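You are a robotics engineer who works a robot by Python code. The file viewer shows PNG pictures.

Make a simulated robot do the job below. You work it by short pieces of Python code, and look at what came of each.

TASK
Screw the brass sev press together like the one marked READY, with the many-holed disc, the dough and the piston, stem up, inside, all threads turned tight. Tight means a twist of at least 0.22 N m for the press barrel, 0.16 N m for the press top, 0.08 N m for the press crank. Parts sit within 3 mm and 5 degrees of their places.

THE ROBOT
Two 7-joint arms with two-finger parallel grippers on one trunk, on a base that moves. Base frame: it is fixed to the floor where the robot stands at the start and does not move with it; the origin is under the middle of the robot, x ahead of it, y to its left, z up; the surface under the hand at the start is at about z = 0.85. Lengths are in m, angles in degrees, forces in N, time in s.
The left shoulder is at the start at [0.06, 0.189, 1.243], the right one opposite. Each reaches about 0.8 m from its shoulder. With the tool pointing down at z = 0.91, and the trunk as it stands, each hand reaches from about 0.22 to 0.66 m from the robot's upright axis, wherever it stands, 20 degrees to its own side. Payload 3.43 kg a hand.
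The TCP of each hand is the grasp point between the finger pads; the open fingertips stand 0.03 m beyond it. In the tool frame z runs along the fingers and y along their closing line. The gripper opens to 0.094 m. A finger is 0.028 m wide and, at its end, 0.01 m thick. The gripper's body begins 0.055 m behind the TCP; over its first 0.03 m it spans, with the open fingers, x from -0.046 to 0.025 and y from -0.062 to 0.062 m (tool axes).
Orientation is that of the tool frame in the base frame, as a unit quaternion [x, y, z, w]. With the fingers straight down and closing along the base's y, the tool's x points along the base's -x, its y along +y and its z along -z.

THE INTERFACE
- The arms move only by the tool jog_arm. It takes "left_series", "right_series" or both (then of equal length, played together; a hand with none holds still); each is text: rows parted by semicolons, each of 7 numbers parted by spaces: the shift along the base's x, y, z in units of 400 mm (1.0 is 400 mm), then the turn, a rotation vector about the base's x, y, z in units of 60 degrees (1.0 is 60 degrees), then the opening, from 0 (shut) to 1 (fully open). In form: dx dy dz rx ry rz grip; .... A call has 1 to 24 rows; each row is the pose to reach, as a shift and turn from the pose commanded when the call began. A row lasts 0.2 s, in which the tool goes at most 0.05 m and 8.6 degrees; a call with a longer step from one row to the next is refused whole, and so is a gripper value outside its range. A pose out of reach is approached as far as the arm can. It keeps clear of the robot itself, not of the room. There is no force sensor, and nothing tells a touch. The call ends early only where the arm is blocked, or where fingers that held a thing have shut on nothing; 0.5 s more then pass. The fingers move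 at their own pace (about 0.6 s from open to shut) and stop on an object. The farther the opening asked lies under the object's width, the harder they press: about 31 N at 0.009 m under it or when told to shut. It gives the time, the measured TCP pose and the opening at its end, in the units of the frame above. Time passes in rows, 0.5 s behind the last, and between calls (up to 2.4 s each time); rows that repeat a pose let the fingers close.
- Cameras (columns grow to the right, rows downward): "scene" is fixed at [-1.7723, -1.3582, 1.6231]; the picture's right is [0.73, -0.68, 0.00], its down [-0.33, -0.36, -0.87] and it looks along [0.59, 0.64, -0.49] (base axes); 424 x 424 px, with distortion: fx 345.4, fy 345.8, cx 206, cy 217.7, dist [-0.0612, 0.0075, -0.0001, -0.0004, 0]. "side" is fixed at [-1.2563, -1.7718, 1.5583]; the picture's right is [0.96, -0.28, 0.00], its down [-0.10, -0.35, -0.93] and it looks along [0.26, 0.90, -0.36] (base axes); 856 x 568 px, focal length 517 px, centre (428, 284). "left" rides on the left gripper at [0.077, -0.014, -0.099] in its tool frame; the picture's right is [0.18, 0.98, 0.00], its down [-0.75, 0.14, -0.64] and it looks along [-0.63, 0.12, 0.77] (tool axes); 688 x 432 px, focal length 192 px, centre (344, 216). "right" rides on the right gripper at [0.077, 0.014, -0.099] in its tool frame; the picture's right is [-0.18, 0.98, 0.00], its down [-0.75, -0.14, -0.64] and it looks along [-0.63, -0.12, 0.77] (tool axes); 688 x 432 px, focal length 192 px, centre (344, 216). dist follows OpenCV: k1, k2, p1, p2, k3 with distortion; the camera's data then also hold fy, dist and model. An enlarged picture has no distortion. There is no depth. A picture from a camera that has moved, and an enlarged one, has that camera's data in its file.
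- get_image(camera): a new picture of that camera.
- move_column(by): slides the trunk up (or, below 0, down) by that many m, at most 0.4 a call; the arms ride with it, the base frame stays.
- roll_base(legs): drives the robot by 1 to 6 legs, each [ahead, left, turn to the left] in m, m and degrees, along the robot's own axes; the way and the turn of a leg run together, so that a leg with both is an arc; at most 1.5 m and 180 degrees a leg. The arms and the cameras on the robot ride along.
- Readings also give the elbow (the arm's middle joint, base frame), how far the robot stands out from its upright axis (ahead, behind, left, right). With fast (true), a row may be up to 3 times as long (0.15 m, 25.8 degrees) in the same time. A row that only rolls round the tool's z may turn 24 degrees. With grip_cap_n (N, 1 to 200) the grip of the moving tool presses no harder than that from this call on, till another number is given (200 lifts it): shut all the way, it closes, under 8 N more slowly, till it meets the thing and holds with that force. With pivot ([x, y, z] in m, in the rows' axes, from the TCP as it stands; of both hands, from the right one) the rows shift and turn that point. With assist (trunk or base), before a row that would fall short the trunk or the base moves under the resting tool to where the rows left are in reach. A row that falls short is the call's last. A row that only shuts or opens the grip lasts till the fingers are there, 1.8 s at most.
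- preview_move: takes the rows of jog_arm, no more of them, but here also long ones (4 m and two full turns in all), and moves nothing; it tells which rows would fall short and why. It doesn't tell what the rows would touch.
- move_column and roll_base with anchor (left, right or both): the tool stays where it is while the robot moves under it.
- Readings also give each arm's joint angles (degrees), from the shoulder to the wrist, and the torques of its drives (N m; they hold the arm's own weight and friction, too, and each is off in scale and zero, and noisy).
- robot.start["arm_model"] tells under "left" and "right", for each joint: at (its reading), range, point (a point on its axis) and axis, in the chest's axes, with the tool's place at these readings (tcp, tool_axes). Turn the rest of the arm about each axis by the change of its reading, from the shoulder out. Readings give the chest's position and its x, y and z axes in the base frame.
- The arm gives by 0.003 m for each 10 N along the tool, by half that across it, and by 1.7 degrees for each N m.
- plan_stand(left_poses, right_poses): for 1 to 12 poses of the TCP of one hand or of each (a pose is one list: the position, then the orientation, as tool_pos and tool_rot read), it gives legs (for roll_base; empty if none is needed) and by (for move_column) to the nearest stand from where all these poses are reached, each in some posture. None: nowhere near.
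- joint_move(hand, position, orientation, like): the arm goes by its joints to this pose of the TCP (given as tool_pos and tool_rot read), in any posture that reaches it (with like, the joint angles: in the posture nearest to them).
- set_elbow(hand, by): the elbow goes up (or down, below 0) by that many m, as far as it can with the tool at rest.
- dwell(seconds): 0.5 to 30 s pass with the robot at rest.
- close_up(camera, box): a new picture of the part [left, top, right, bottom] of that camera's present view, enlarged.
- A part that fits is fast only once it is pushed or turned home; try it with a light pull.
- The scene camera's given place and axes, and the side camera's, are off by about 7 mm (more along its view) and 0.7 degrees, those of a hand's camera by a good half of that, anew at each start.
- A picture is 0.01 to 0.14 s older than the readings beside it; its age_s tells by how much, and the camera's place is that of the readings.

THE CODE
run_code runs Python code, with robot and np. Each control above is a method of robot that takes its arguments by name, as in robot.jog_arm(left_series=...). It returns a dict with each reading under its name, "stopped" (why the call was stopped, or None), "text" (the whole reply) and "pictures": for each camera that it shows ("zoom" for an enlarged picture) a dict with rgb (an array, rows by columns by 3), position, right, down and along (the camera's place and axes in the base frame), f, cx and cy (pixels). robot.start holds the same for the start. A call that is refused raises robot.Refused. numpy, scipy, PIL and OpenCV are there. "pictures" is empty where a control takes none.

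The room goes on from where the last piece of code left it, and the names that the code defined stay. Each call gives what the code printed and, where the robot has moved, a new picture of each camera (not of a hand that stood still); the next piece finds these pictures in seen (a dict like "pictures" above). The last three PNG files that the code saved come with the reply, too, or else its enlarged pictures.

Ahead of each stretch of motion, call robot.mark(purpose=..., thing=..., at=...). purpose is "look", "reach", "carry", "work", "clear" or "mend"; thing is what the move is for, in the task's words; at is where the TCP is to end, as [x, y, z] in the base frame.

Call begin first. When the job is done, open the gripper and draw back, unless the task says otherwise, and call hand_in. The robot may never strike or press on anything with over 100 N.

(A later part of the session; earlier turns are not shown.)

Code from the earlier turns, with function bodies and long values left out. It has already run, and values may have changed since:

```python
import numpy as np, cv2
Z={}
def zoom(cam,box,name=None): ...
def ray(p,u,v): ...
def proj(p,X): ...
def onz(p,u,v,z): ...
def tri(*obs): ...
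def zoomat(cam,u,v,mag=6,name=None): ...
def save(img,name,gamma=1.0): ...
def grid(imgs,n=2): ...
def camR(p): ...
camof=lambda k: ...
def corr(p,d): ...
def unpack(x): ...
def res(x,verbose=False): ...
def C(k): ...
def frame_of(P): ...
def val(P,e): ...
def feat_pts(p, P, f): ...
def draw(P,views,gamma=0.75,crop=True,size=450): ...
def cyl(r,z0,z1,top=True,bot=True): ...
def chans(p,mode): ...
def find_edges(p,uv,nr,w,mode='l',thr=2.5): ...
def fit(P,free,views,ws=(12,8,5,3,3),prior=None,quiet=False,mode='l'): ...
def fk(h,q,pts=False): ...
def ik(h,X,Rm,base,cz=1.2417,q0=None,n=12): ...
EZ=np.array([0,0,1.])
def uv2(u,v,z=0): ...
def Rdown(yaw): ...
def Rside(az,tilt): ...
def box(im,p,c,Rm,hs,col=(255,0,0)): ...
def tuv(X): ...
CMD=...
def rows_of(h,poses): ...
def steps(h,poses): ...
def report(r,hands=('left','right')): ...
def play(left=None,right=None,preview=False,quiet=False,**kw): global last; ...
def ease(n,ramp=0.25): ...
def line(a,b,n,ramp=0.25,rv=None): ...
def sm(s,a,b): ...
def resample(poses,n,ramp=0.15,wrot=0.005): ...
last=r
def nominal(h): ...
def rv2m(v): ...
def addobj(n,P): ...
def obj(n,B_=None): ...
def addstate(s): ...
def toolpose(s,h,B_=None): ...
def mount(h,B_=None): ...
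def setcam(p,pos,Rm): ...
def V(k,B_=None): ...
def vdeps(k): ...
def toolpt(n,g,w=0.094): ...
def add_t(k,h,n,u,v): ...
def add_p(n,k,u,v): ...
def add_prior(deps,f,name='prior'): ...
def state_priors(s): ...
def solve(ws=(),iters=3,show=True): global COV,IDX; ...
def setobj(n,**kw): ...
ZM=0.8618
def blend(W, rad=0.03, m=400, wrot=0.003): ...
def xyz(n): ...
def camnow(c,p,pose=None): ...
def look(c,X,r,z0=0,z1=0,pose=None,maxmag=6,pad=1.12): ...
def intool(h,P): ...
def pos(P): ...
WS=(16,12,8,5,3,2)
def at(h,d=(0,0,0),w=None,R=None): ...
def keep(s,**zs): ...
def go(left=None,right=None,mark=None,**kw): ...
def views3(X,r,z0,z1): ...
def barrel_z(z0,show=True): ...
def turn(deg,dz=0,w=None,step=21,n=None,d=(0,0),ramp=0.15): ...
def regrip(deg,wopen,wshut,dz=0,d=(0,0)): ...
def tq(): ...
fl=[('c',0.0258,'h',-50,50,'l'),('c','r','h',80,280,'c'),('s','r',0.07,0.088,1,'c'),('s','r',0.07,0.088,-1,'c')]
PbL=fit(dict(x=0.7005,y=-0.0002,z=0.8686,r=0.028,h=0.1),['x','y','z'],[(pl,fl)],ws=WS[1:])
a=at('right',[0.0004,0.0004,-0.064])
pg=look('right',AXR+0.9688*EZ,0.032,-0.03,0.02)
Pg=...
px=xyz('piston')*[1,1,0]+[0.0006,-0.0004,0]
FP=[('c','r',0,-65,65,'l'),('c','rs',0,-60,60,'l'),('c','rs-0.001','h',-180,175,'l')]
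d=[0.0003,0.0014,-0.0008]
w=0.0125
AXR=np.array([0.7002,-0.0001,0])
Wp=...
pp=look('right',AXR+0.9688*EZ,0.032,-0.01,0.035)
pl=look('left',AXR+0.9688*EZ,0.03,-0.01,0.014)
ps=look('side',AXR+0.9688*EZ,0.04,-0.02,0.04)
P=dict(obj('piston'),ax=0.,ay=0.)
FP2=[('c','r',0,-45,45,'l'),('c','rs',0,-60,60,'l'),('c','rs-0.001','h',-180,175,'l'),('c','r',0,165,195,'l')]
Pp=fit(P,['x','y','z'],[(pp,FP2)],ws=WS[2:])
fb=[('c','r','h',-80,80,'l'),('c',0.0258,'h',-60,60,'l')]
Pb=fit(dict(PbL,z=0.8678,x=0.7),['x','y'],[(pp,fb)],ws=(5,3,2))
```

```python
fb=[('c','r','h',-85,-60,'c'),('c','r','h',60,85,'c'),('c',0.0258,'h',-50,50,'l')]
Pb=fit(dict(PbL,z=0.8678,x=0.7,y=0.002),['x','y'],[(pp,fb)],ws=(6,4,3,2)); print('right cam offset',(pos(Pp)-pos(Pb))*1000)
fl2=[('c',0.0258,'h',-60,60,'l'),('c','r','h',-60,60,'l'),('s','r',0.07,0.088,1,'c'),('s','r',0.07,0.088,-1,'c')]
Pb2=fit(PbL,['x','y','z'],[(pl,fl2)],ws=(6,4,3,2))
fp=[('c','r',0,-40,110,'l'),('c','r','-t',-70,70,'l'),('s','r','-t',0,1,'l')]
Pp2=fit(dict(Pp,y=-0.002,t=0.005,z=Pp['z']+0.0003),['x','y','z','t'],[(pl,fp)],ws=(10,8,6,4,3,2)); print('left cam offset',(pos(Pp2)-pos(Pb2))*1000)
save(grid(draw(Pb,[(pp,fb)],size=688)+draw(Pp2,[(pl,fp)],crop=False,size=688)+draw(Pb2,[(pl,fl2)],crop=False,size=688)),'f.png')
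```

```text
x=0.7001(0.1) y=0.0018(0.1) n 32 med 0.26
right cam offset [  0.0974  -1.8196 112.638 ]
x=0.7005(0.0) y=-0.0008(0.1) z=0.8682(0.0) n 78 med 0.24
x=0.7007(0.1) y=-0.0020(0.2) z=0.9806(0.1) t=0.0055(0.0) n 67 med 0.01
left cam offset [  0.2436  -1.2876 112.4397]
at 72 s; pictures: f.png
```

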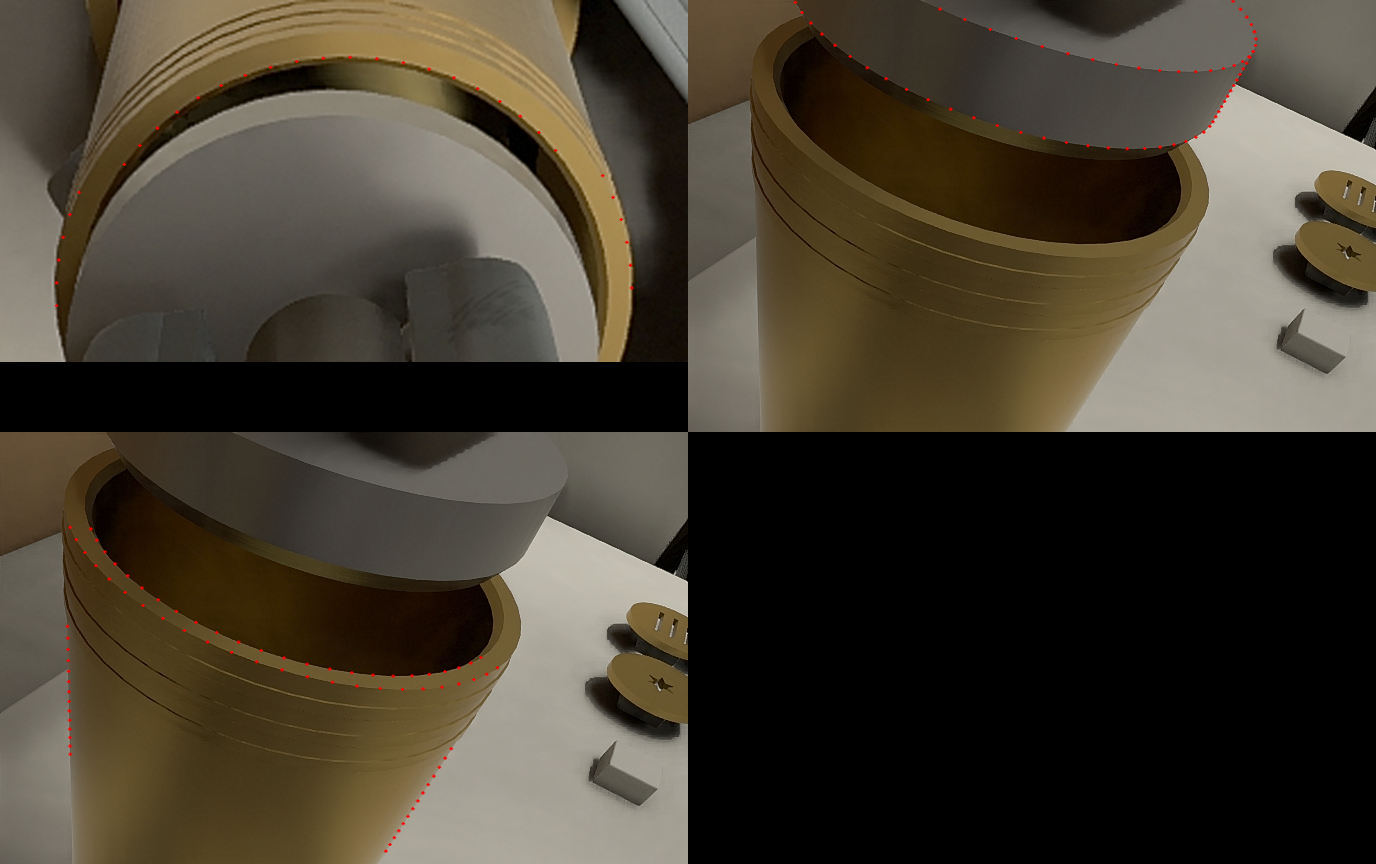

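```python
a=at('right',[-0.00015,0.0014,-0.002]); b=at('right',[-0.00015,0.0012,-0.0352])
go(None,[a]+line(a,b,8,0.4)+[b,[b[0],b[1],0.018]])
pp=look('right',AXR+0.9688*EZ,0.032,-0.025,0.02); pl=look('left',AXR+0.9688*EZ,0.03,-0.01,0.014)
fb2=[('c','r','h',-100,-65,'c'),('c','r','h',65,100,'c'),('c',0.0258,'h',-50,50,'l')]
Pb=fit(dict(PbL,z=0.8678,x=0.7,y=0.001),['x','y'],[(pp,fb2)],ws=(6,4,3,2))
Pp=fit(dict(Pp,x=0.7,y=0.001,z=0.945),['x','y','z'],[(pp,FP2[1:])],ws=(6,4,3,2)); print((pos(Pp)-pos(Pb))*1000,intool('right',Pp))
save(grid(draw(Pp,[(pp,FP2[1:])],crop=False,size=688,gamma=0.5)+draw(Pb,[(pp,fb2)],crop=False,size=688)+[pl['rgb']]),'f.png')
```

```text
{'right': (np.float64(0.0061), np.float64(0.0))}
every row is in reach
t 74.7 stopped: None chest z 1.2359
  left [0.699  0.0207 0.8916] err mm [-1.1  0.9  0.2] deg [ 0.08  0.01 -0.12] w 0.0674 
    q [-12.1, 75.0, 22.4, 67.7, -83.1, -65.3, -164.2] tq [0.95, -11.9, -10.93, -1.66, 0.37, -1.4, -0.04]
  right [0.7005 0.     0.9857] err mm [ 0.4 -1.1  1.4] deg [ 0.1   0.06 -0.25] w 0.0183 
    q [-11.4, 33.1, 31.1, 85.1, 0.2, 30.5, -48.7] tq [0.21, -13.17, -9.74, -4.1, 0.13, 0.1, -0.05]
x=0.6994(0.1) y=0.0010(0.1) n 33 med 0.2
x=0.6995(0.2) y=0.0009(0.2) z=0.9454(0.5) n 87 med 0.24
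[ 0.1564 -0.1016 77.5948] [ 0.4241  0.3371 38.9052]
at 75 s; pictures: scene, right, side, f.png
```

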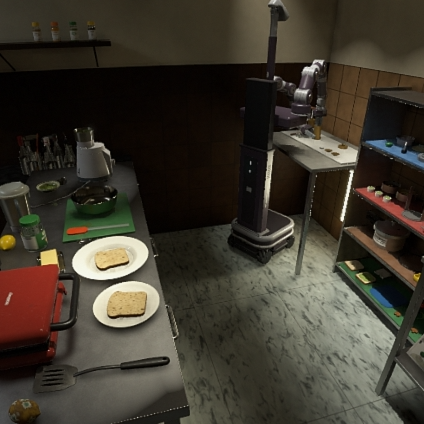

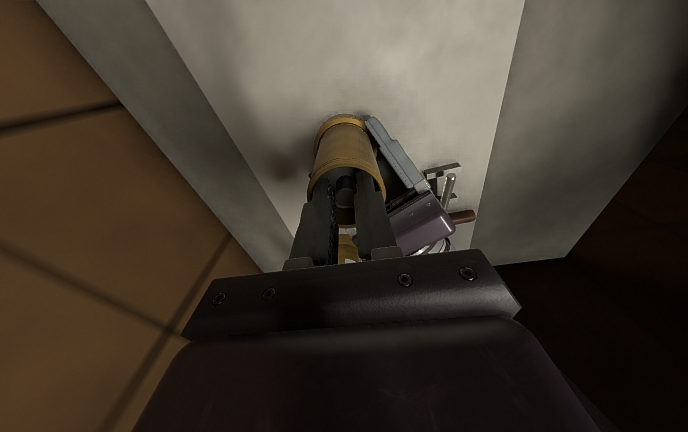

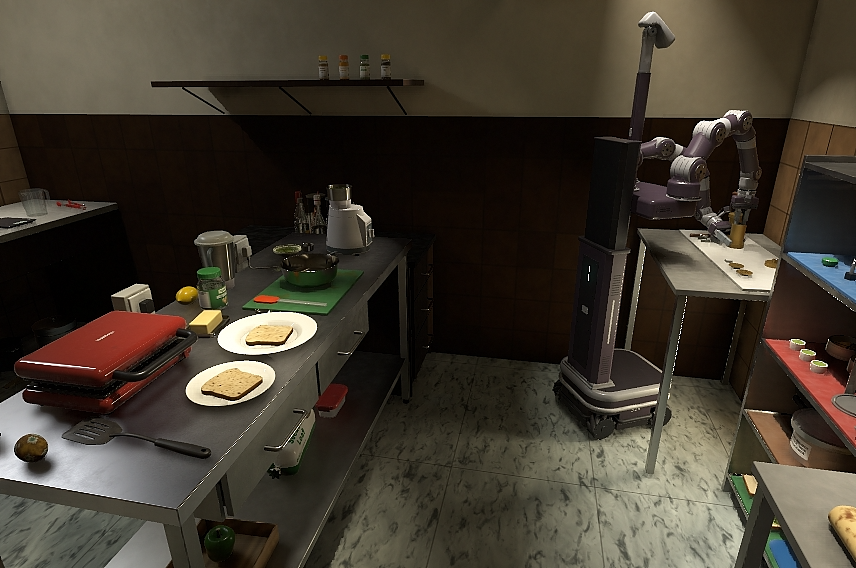

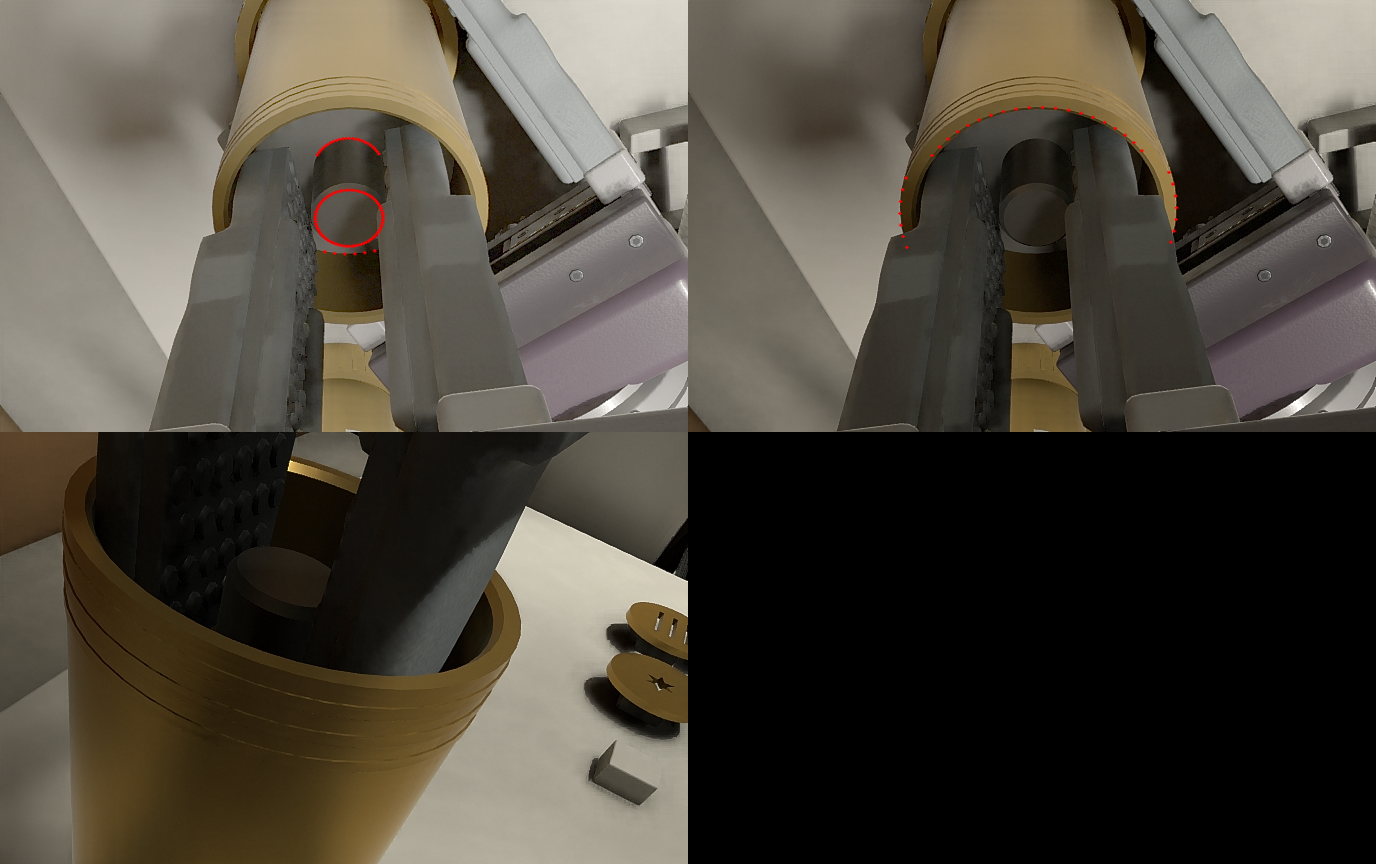

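```python
tx=xyz('top')*[1,1,0]+[0.0006,0.0003,0]
Wp=[CMD['right'],at('right',[0,0,0.05]),[tx+0.965*EZ,Rdown(115),0.085],[tx+0.8948*EZ,Rdown(115),0.085]]
go(None,resample(blend(Wp,0.026),19,0.35),('reach','press top'))
pt=look('right',xyz('top'),0.042,-0.015,0.013); pl=look('left',AXR+0.9688*EZ,0.03,-0.01,0.004)
FT=[('c','R',0,125,235,'c'),('c','R','-h',-50,50,'c'),('c','R',0,-55,55,'l'),('c','rb','hb',-80,80,'l'),('c','rb',0,-60,60,'l')]
Pt=fit(dict(obj('top'),x=tx[0],y=tx[1]),['x','y','z'],[(pt,FT[:2])],ws=WS[1:]); Pt=fit(Pt,['x','y','z'],[(pt,FT)],ws=(3,2)); print(intool('right',Pt))
Pb2=fit(PbL,['x','y','z'],[(pl,fl)],ws=(6,4,3,2))
fs=[('c','rs-0.001','h',-180,175,'l'),('s','rs',0.012,0.018,1,'l'),('s','rs',0.012,0.018,-1,'l')]
Pp2=fit(dict(obj('piston'),x=Pb2['x'],y=Pb2['y'],z=Pb2['z']+0.077),['x','z'],[(pl,fs)],ws=(8,6,4,3,2)); print('piston',(pos(Pp2)-pos(Pb2))*1000)
save(grid(draw(Pt,[(pt,FT)],crop=False,size=688)+draw(Pp2,[(pl,fs)],crop=False,size=688)),'f.png')
```

```text
{'right': (np.float64(0.0256), np.float64(5.1))}
every row is in reach
t 78.9 stopped: None chest z 1.2358
  left [0.699  0.0208 0.8917] err mm [-1.1  1.   0.3] deg [ 0.08 -0.04  0.1 ] w 0.0674 
    q [-12.1, 74.9, 22.4, 67.8, -83.2, -65.3, -164.2] tq [0.26, -11.8, -11.08, -2.32, 0.39, -2.06, -0.06]
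  right [ 0.6354 -0.2588  0.8949] err mm [0.1 1.  0.1] deg [ 0.03  0.25 -0.09] w 0.0843 
    q [27.6, 42.1, 37.4, 82.8, -0.3, 17.8, -142.4] tq [0.1, -13.76, -8.5, -2.84, 0.05, -0.1, 0.0]
x=0.6353(0.1) y=-0.2604(0.1) z=0.8767(0.2) n 45 med 0.23
x=0.6351(0.1) y=-0.2603(0.1) z=0.8767(0.1) n 105 med 0.25
[ 0.378   0.3501 18.1295]
x=0.7005(0.0) y=-0.0004(0.1) z=0.8683(0.0) n 88 med 0.26
x=0.7008(0.0) z=0.9452(0.0) n 92 med 0.47
piston [ 0.3385  0.     76.8722]
at 79 s; pictures: scene, right, side, f.png
```

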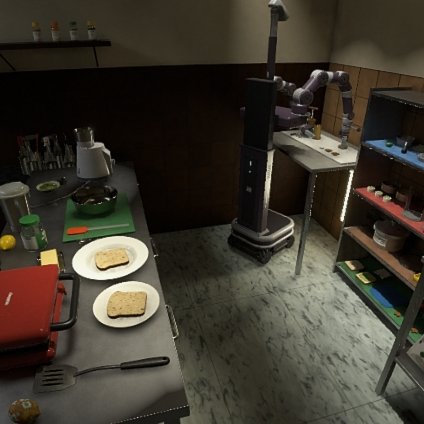

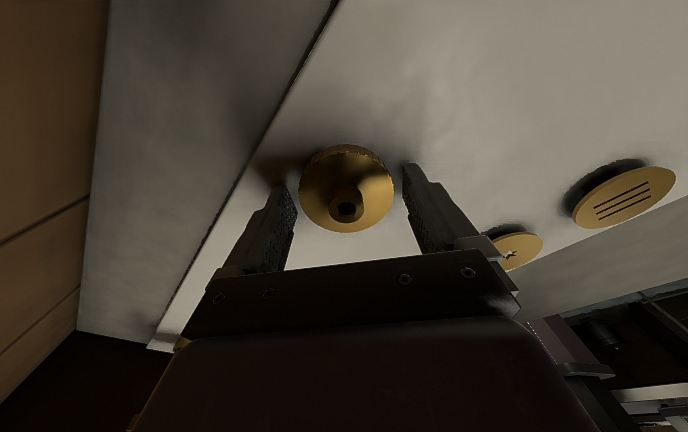

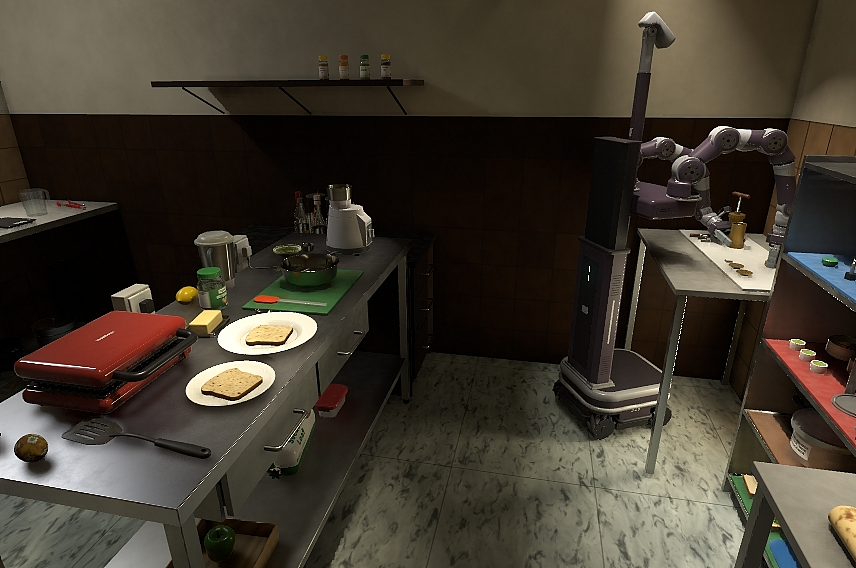

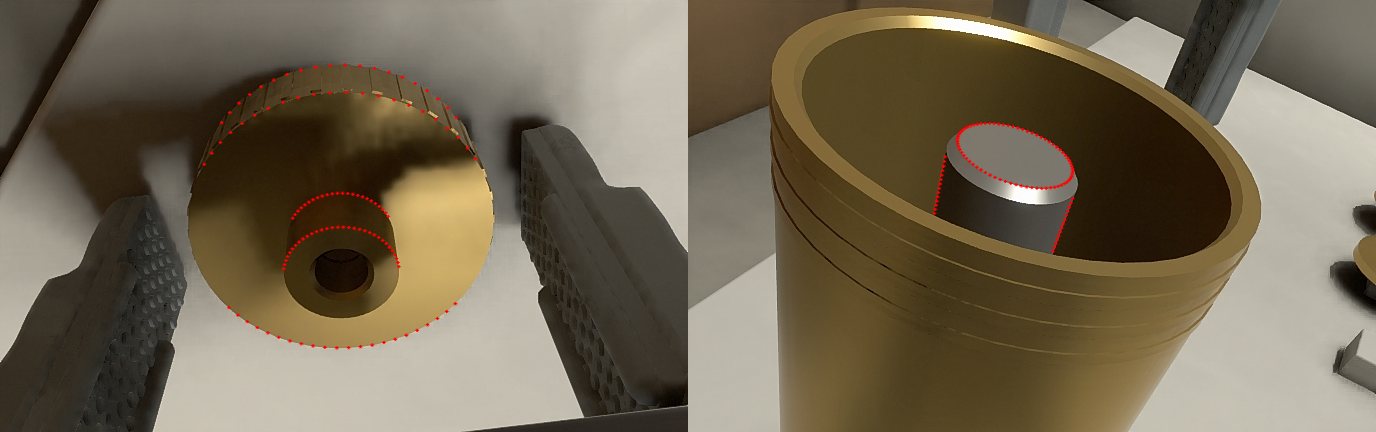

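```python
d=[-0.0002,-0.0005,-0.0002]; w=0.0615
play(None,[at('right',d,0.076),at('right',d,0.069),at('right',d,w),at('right',d,w)])
assert 0.065<last['right_width']<0.070
Wp=[CMD['right'],at('right',[0,0,0.06]),[AXR+[-0.012,-0.075,1.03],Rdown(160),w],[AXR+1.03*EZ,Rdown(170),w],[AXR+1.006*EZ,Rdown(170),w]]
go(None,resample(blend(Wp,0.03),17,0.35),('carry','press top',AXR+0.997*EZ))
pt=look('right',AXR+0.9688*EZ,0.04,-0.04,0.035); pl=look('left',AXR+0.9688*EZ,0.036,-0.012,0.014); ps=look('side',AXR+0.9688*EZ,0.04,-0.04,0.04)
P=dict(obj('top'),ax=0.,ay=0.); P.update(zip('xyz',CMD['right'][0]-0.018*EZ))
FT2=[f[:5]+('l',) for f in FT]
Pt=fit(P,['x','y','z'],[(pt,FT2)],ws=WS[2:]); print(intool('right',Pt))
fb=[('s','r',0.02,0.07,1,'l'),('s','r',0.02,0.07,-1,'l')]
ft=[('c','R','-h',-80,80,'l'),('s','R','-h',0,1,'l')]
Pt2=fit(Pt,['x','y','z'],[(pl,ft)],ws=WS); Pb2=fit(Pb2,['x','y','z'],[(pl,fl2)],ws=(6,4,3,2)); print('left',(pos(Pt2)-pos(Pb2))*1000)
fts=[('c','R','-h',-80,20,'l'),('c','R',0,-170,0,'l'),('c','rb','hb',-180,175,'l'),('s','rb',0,'hb',-1,'l')]; fbs=[('s','r',0.06,0.09,1,'c'),('s','r',0.06,0.09,-1,'c'),('c',0.0258,'h',-60,60,'l')]
Pt3=fit(Pt,['y','z'],[(ps,fts)],ws=WS[2:]); Pb3=fit(dict(Pb2,x=Pt['x']),['y','z'],[(ps,fbs)],ws=WS[2:]); print('side',(pos(Pt3)-pos(Pb3))*1000)
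save(grid(draw(Pt,[(pt,FT2)],crop=False,size=688)+draw(Pt2,[(pl,ft)],crop=False,size=688)+draw(Pt3,[(ps,fts)],crop=False,size=688)+draw(Pb3,[(ps,fbs)],crop=False,size=688)),'f.png')
```

```text
t 80.2 stopped: None chest z 1.2358
  left [0.699  0.0208 0.8917] err mm [-1.1  1.   0.3] deg [ 0.08 -0.04  0.1 ] w 0.0674 
    q [-12.1, 74.9, 22.4, 67.7, -83.2, -65.3, -164.1] tq [0.46, -11.91, -10.58, -1.82, 0.62, -1.8, -0.14]
  right [ 0.6349 -0.2606  0.8954] err mm [-0.2 -0.3  0.8] deg [0.41 0.01 0.07] w 0.0678 
    q [28.0, 42.3, 37.3, 82.6, 1.2, 18.0, -144.2] tq [0.63, -12.99, -8.86, -3.23, -0.09, -0.03, -0.01]
{'right': (np.float64(0.028), np.float64(5.6))}
every row is in reach
t 84.0 stopped: None chest z 1.2355
  left [0.699  0.0208 0.8916] err mm [-1.1  1.   0.2] deg [ 0.08 -0.04  0.1 ] w 0.0674 
    q [-12.1, 74.9, 22.4, 67.8, -83.1, -65.3, -164.2] tq [0.95, -11.39, -10.93, -2.1, 0.58, -1.79, -0.15]
  right [0.6988 0.0008 1.0059] err mm [-1.4  0.9 -0.1] deg [-0.2   0.36 -0.21] w 0.0679 
    q [-11.4, 30.4, 30.4, 86.2, -0.1, 33.1, -158.3] tq [0.12, -13.69, -9.83, -4.23, 0.07, -0.06, 0.03]
x=0.6998(0.1) y=-0.0001(0.1) z=0.9879(0.2) n 113 med 0.24
[-0.4004  0.0508 18.1379]
x=0.6995(0.1) y=-0.0000(0.1) z=0.9875(0.1) n 29 med 0.29
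x=0.7004(0.0) y=-0.0008(0.1) z=0.8674(0.1) n 47 med 0.25
left [ -0.9411   0.7728 120.124 ]
y=0.0015(0.1) z=0.9870(0.1) n 122 med 0.27
y=0.0010(0.1) z=0.8699(0.1) n 54 med 0.24
side [  0.       0.4877 117.1202]
at 84 s; pictures: scene, right, side, f.png
```

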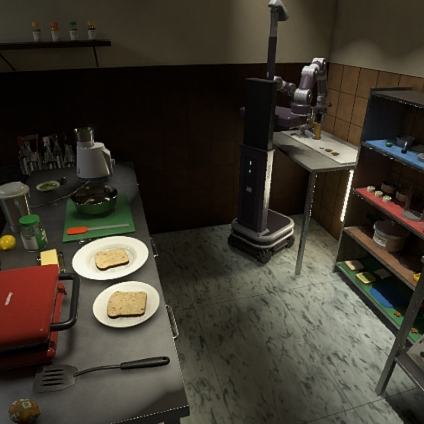

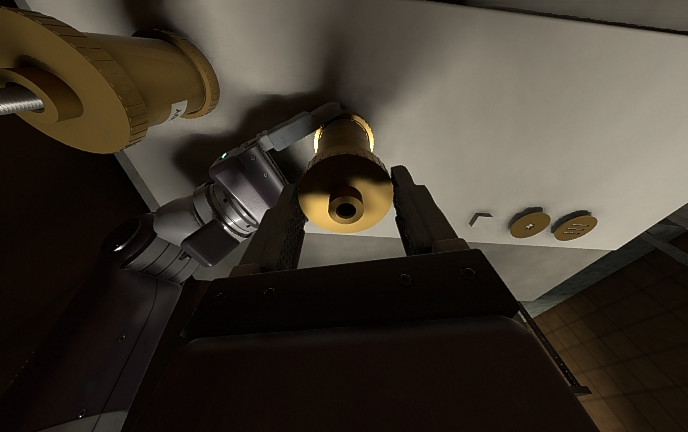

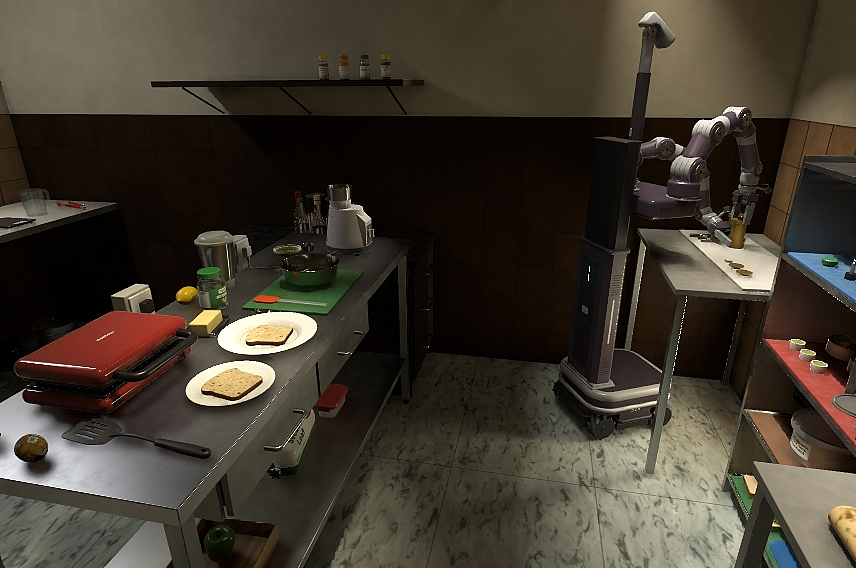

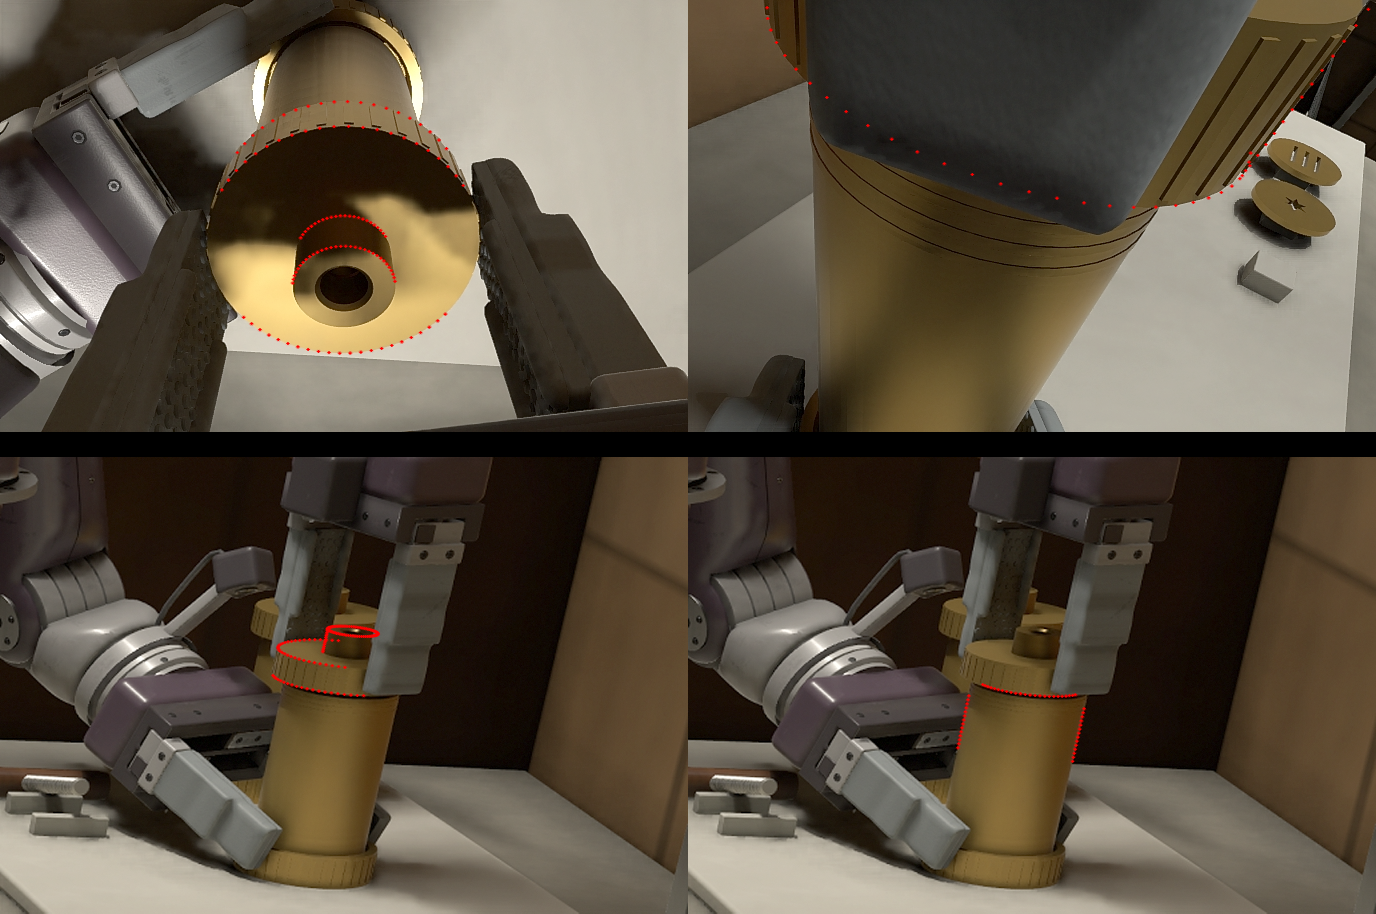

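```python
a=at('right',[0.0006,-0.0002,-0.0015]); b=at('right',[0.0005,-0.0002,-0.0103])
play(None,[a]+line(a,b,4,0.4))
def top_z(z0):
    X=np.array([0.7,-0.0003,z0]); ps=look('side',X,0.04,-0.03,0.02); pl=look('left',X,0.036,-0.025,0.004); pr_=look('right',X,0.04,-0.11,0.014)
    P=dict(obj('top'),x=0.6998,y=0.0005,z=z0)
    f1=[('c','R','-h',-80,80,'l'),('c','R',0,-180,175,'l'),('c','rb','hb',-180,175,'l')]
    a=fit(P,['y','z'],[(ps,f1)],ws=(6,5,3,2),quiet=True)
    f2=[('c','R','-h',-70,70,'l'),('c','R',0,-70,70,'l')]
    b=fit(dict(a,x=0.7005,y=-0.0005),['z'],[(pl,f2)],ws=(10,8,5,3,2),quiet=True)
    c=fit(dict(a,x=CMD['right'][0][0],y=CMD['right'][0][1],z=CMD['right'][0][2]-0.0175),['x','y','z'],[(pr_,FT2)],ws=(8,5,3,2),quiet=True)
    print('top face above board: side %.1f left %.1f (READY 112.2); top in tool'%((a['z']-ZM)*1000,(b['z']-ZM+0.0005)*1000),intool('right',c))
    save(grid(draw(a,[(ps,f1)],crop=False,size=688)+draw(b,[(pl,f2)],crop=False,size=688)+draw(c,[(pr_,FT2)],crop=False,size=688)+[look('left',xyz('ring'),0.036,-0.018,0.01)['rgb']]),'f.png')
top_z(0.979)
```

```text
t 85.2 stopped: None chest z 1.2363
  left [0.6991 0.0208 0.8916] err mm [-1.   1.   0.2] deg [ 0.03  0.05 -0.06] w 0.0674 
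    q [-12.1, 75.2, 22.3, 67.5, -83.2, -65.4, -164.0] tq [0.71, -11.89, -10.19, -1.24, 0.28, -1.92, -0.17]
  right [0.6997 0.001  0.998 ] err mm [-1.   1.3  2.3] deg [-0.2   0.36 -0.21] w 0.0679 
    q [-11.4, 31.7, 30.6, 85.4, -0.1, 32.5, -158.4] tq [1.66, -12.0, -8.52, -4.02, -0.23, -0.59, -0.06]
top face above board: side 118.1 left 118.4 (READY 112.2); top in tool [-0.3709  0.0479 18.1486]
at 85 s; pictures: scene, right, side, f.png
```

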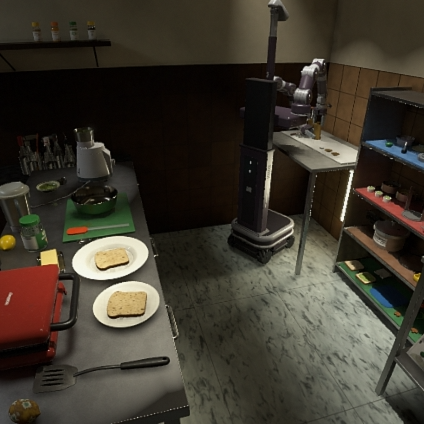

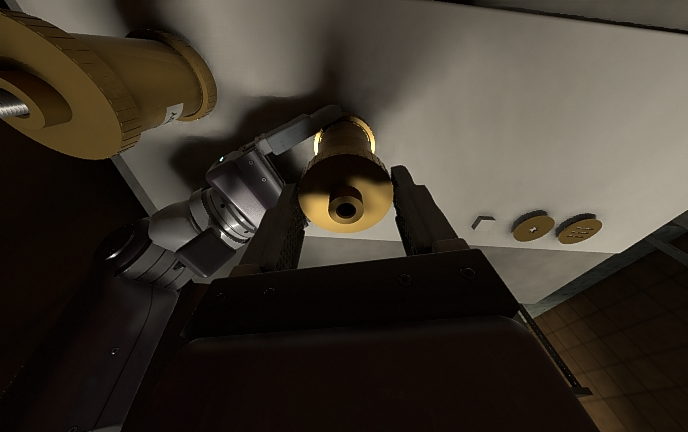

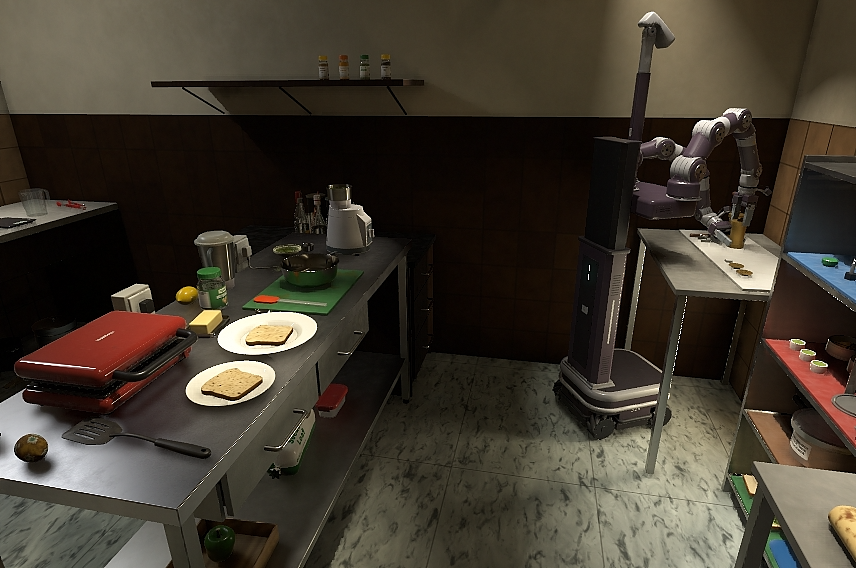

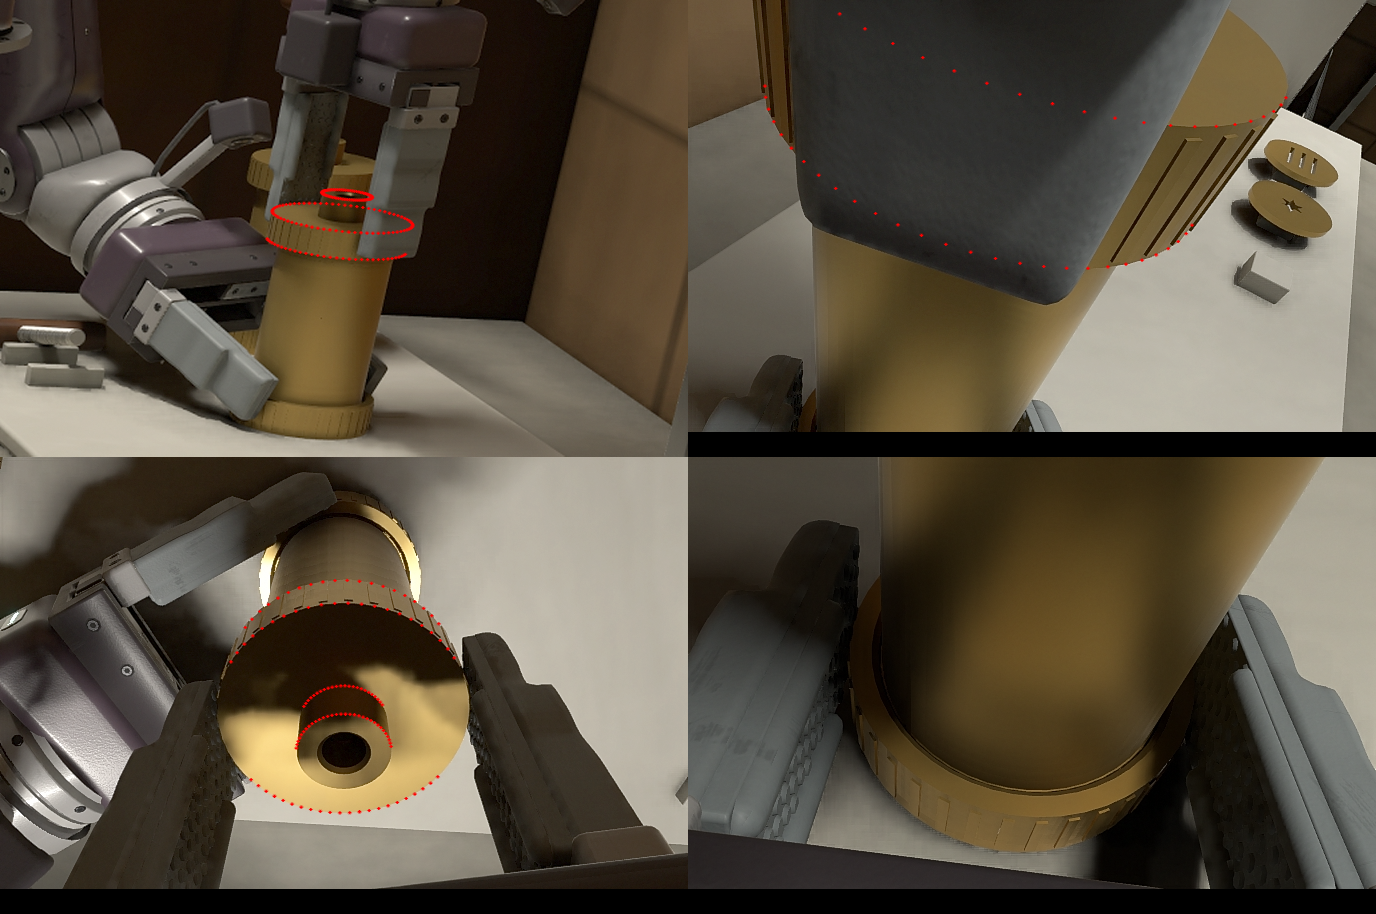

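```python
go(None,turn(-320,-0.0020,d=(-0.0005,-0.0001)),('work','press top'))
top_z(0.9775)
```

```text
{'right': (np.float64(0.0001), np.float64(20.1))}
every row is in reach
t 89.2 stopped: None chest z 1.2362
  left [0.6991 0.0207 0.8917] err mm [-1.   0.9  0.3] deg [0.15 0.03 0.06] w 0.0674 
    q [-12.2, 75.0, 22.3, 67.6, -83.1, -65.3, -164.0] tq [0.85, -11.74, -10.0, -0.97, 0.24, -1.63, -0.07]
  right [0.7007 0.0006 0.9957] err mm [0.5 1.  2. ] deg [0.22 0.06 0.27] w 0.0679 
    q [-11.3, 31.6, 31.1, 85.4, 0.1, 31.7, 160.8] tq [2.02, -11.4, -8.54, -3.79, -0.31, -0.22, 0.01]
top face above board: side 115.3 left 115.6 (READY 112.2); top in tool [-0.2186  0.0229 17.8879]
at 89 s; pictures: scene, right, side, f.png
```

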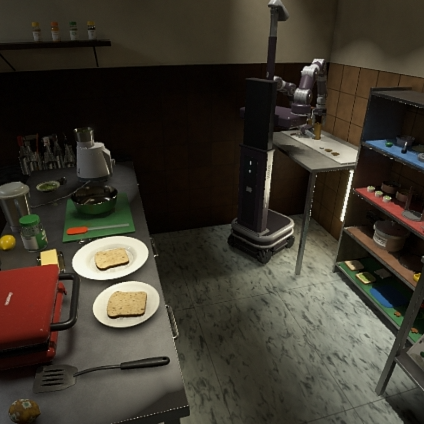

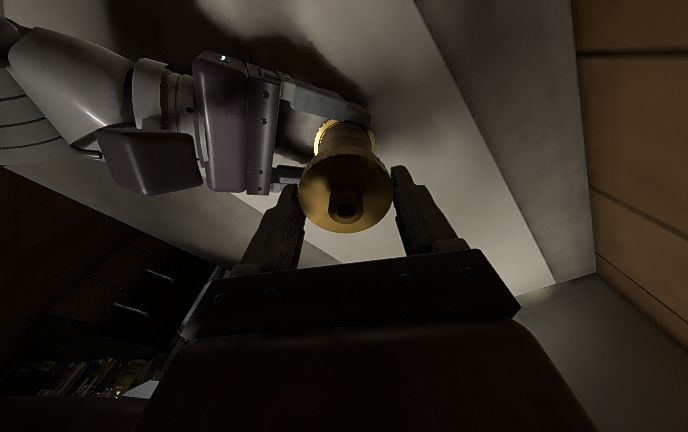

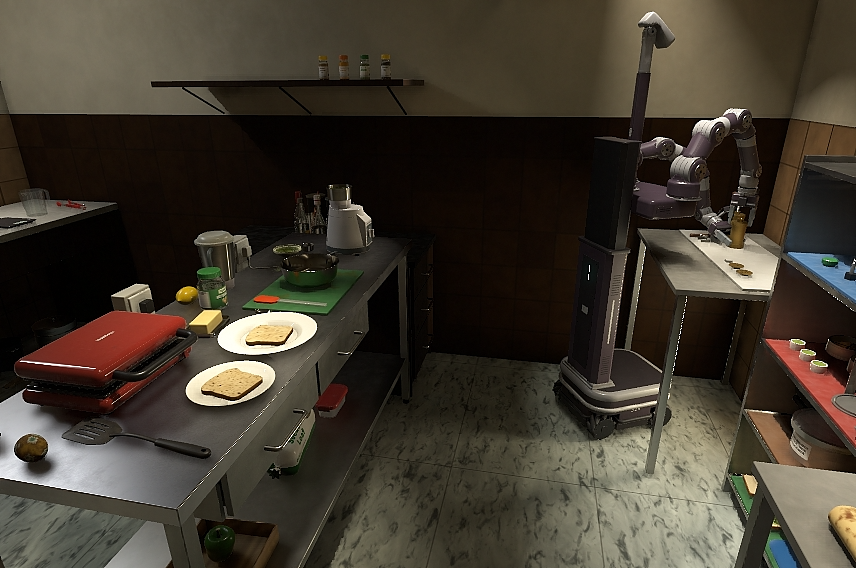

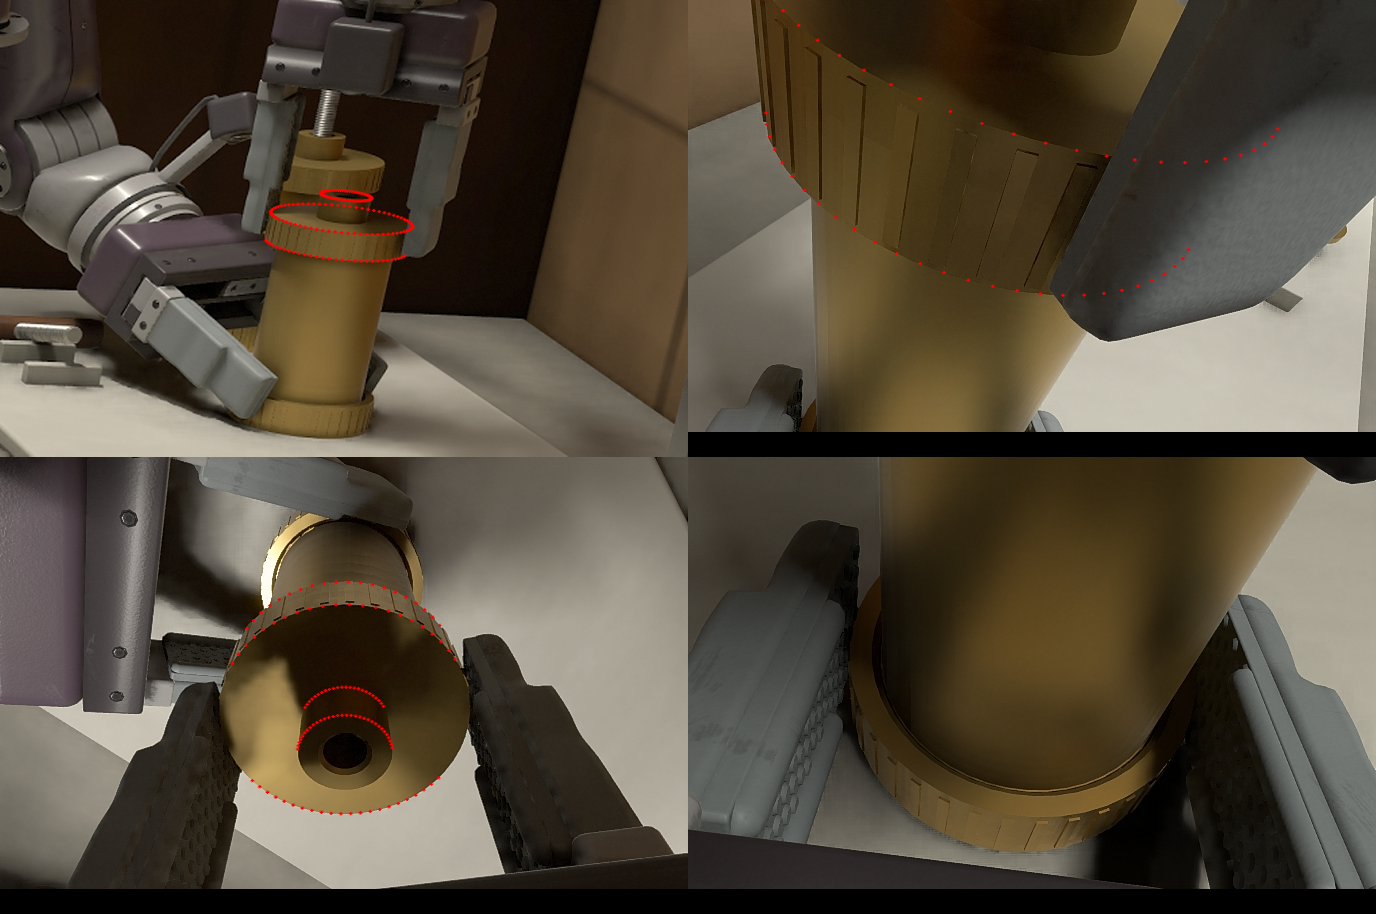

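```python
go(None,regrip(320,0.0775,0.062),quiet=True); tq()
go(None,turn(-320,-0.0027),quiet=True); tq()
top_z(0.9746)
```

```text
{'right': (np.float64(0.0), np.float64(22.7))}
every row is in reach
  t 93.7 J7 -158.8 tq 0.03 lag 0.36 w 0.0675 | left yaw 0.03 tq [1.34, -11.65, -10.39, -1.52, 0.28, -1.42, -0.08]
{'right': (np.float64(0.0002), np.float64(20.1))}
every row is in reach
  t 97.7 J7 161.2 tq 0.02 lag -0.34 w 0.0675 | left yaw 0.17 tq [1.29, -11.71, -10.27, -1.18, 0.13, -1.49, -0.08]
top face above board: side 112.7 left 113.2 (READY 112.2); top in tool [-0.0406  0.0292 16.8914]
at 98 s; pictures: scene, right, side, f.png
```

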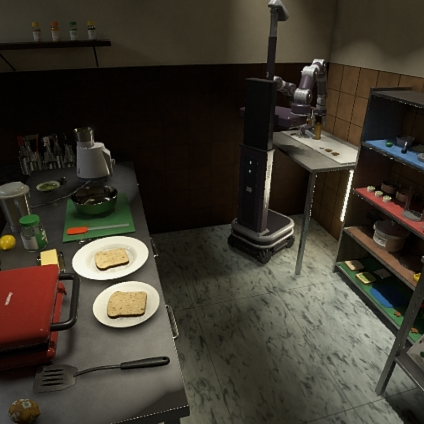

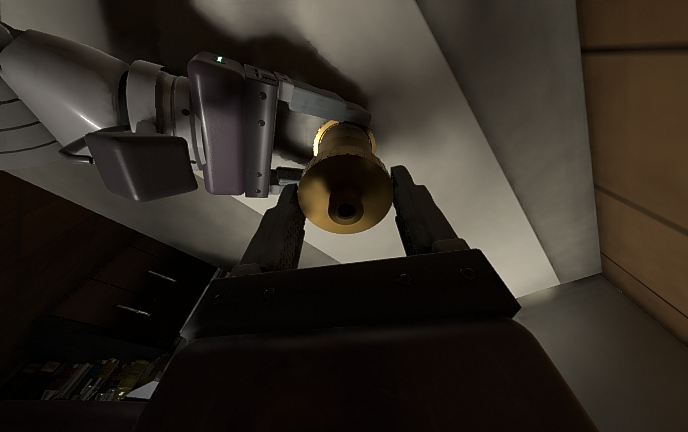

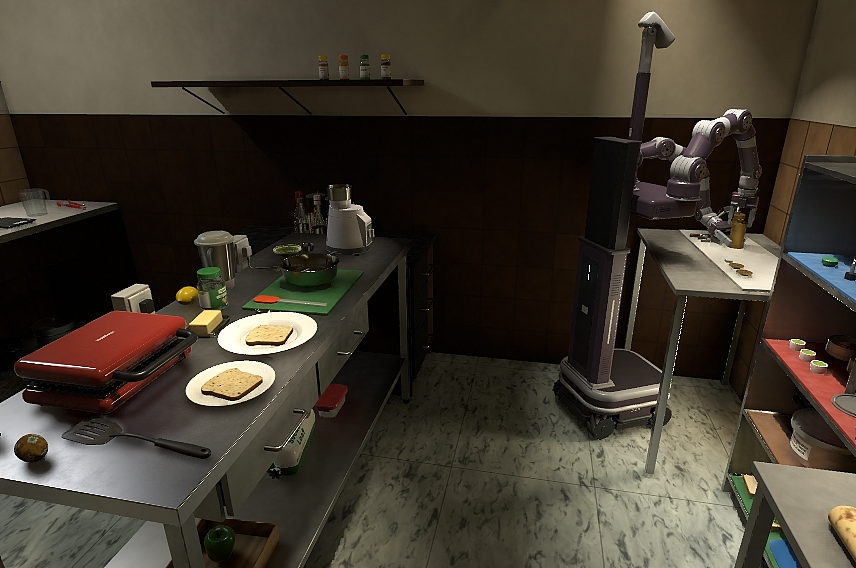

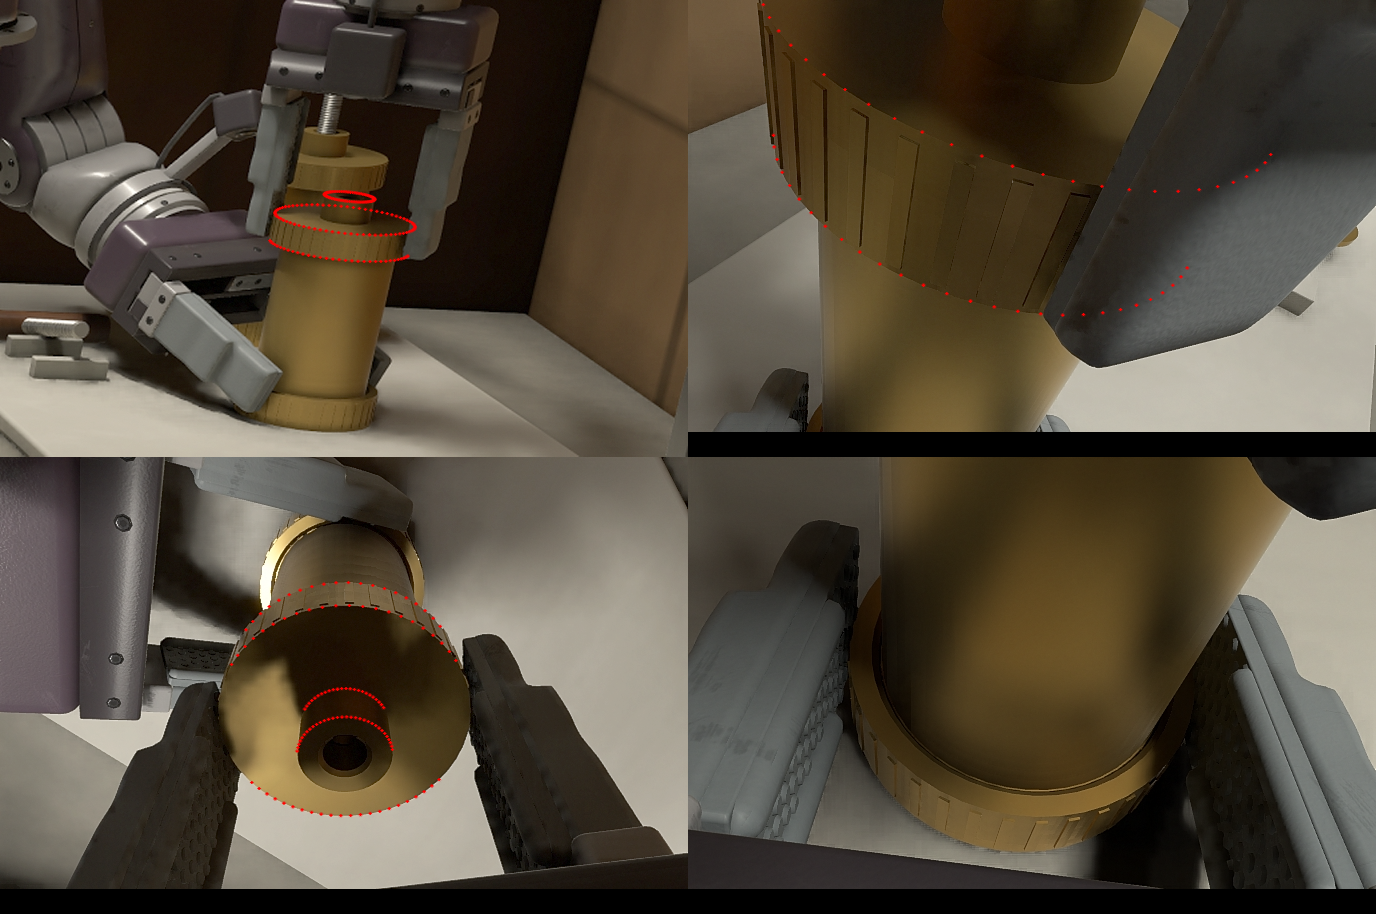

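```python
go(None,regrip(180,0.0775,0.062),quiet=True); tq()
play(None,turn(-80,-0.00065,step=18),quiet=True); t=tq(); tot=80
while t<0.28 and tot<135:
    s=7 if t<0.1 else 3
    play(None,turn(-s,-s/360*0.003,n=2),quiet=True); tot+=s; print(tot,end=''); t=tq()
top_z(0.974)
```

```text
{'right': (np.float64(0.0), np.float64(22.7))}
every row is in reach
  t 100.8 J7 -18.8 tq -0.01 lag 0.02 w 0.0675 | left yaw -0.08 tq [0.7, -11.96, -10.28, -1.35, 0.34, -1.53, -0.08]
  t 102.4 J7 60.3 tq 0.21 lag 0.71 w 0.0675 | left yaw -0.3 tq [0.84, -11.58, -9.94, -1.09, 0.31, -1.72, 0.01]
83  t 103.0 J7 64.3 tq 0.13 lag 0.43 w 0.0673 | left yaw -0.3 tq [0.86, -11.77, -10.42, -1.11, 0.21, -1.66, 0.05]
86  t 103.7 J7 67.0 tq 0.23 lag 0.56 w 0.0672 | left yaw -0.24 tq [0.21, -11.42, -10.29, -1.55, 0.29, -1.75, 0.04]
89  t 104.4 J7 69.7 tq 0.47 lag 0.69 w 0.0671 | left yaw -0.44 tq [0.64, -11.19, -9.97, -1.01, 0.38, -1.74, -0.01]
top face above board: side 111.9 left 112.1 (READY 112.2); top in tool [ 0.6015  0.0458 16.21  ]
at 104 s; pictures: scene, right, side, f.png
```

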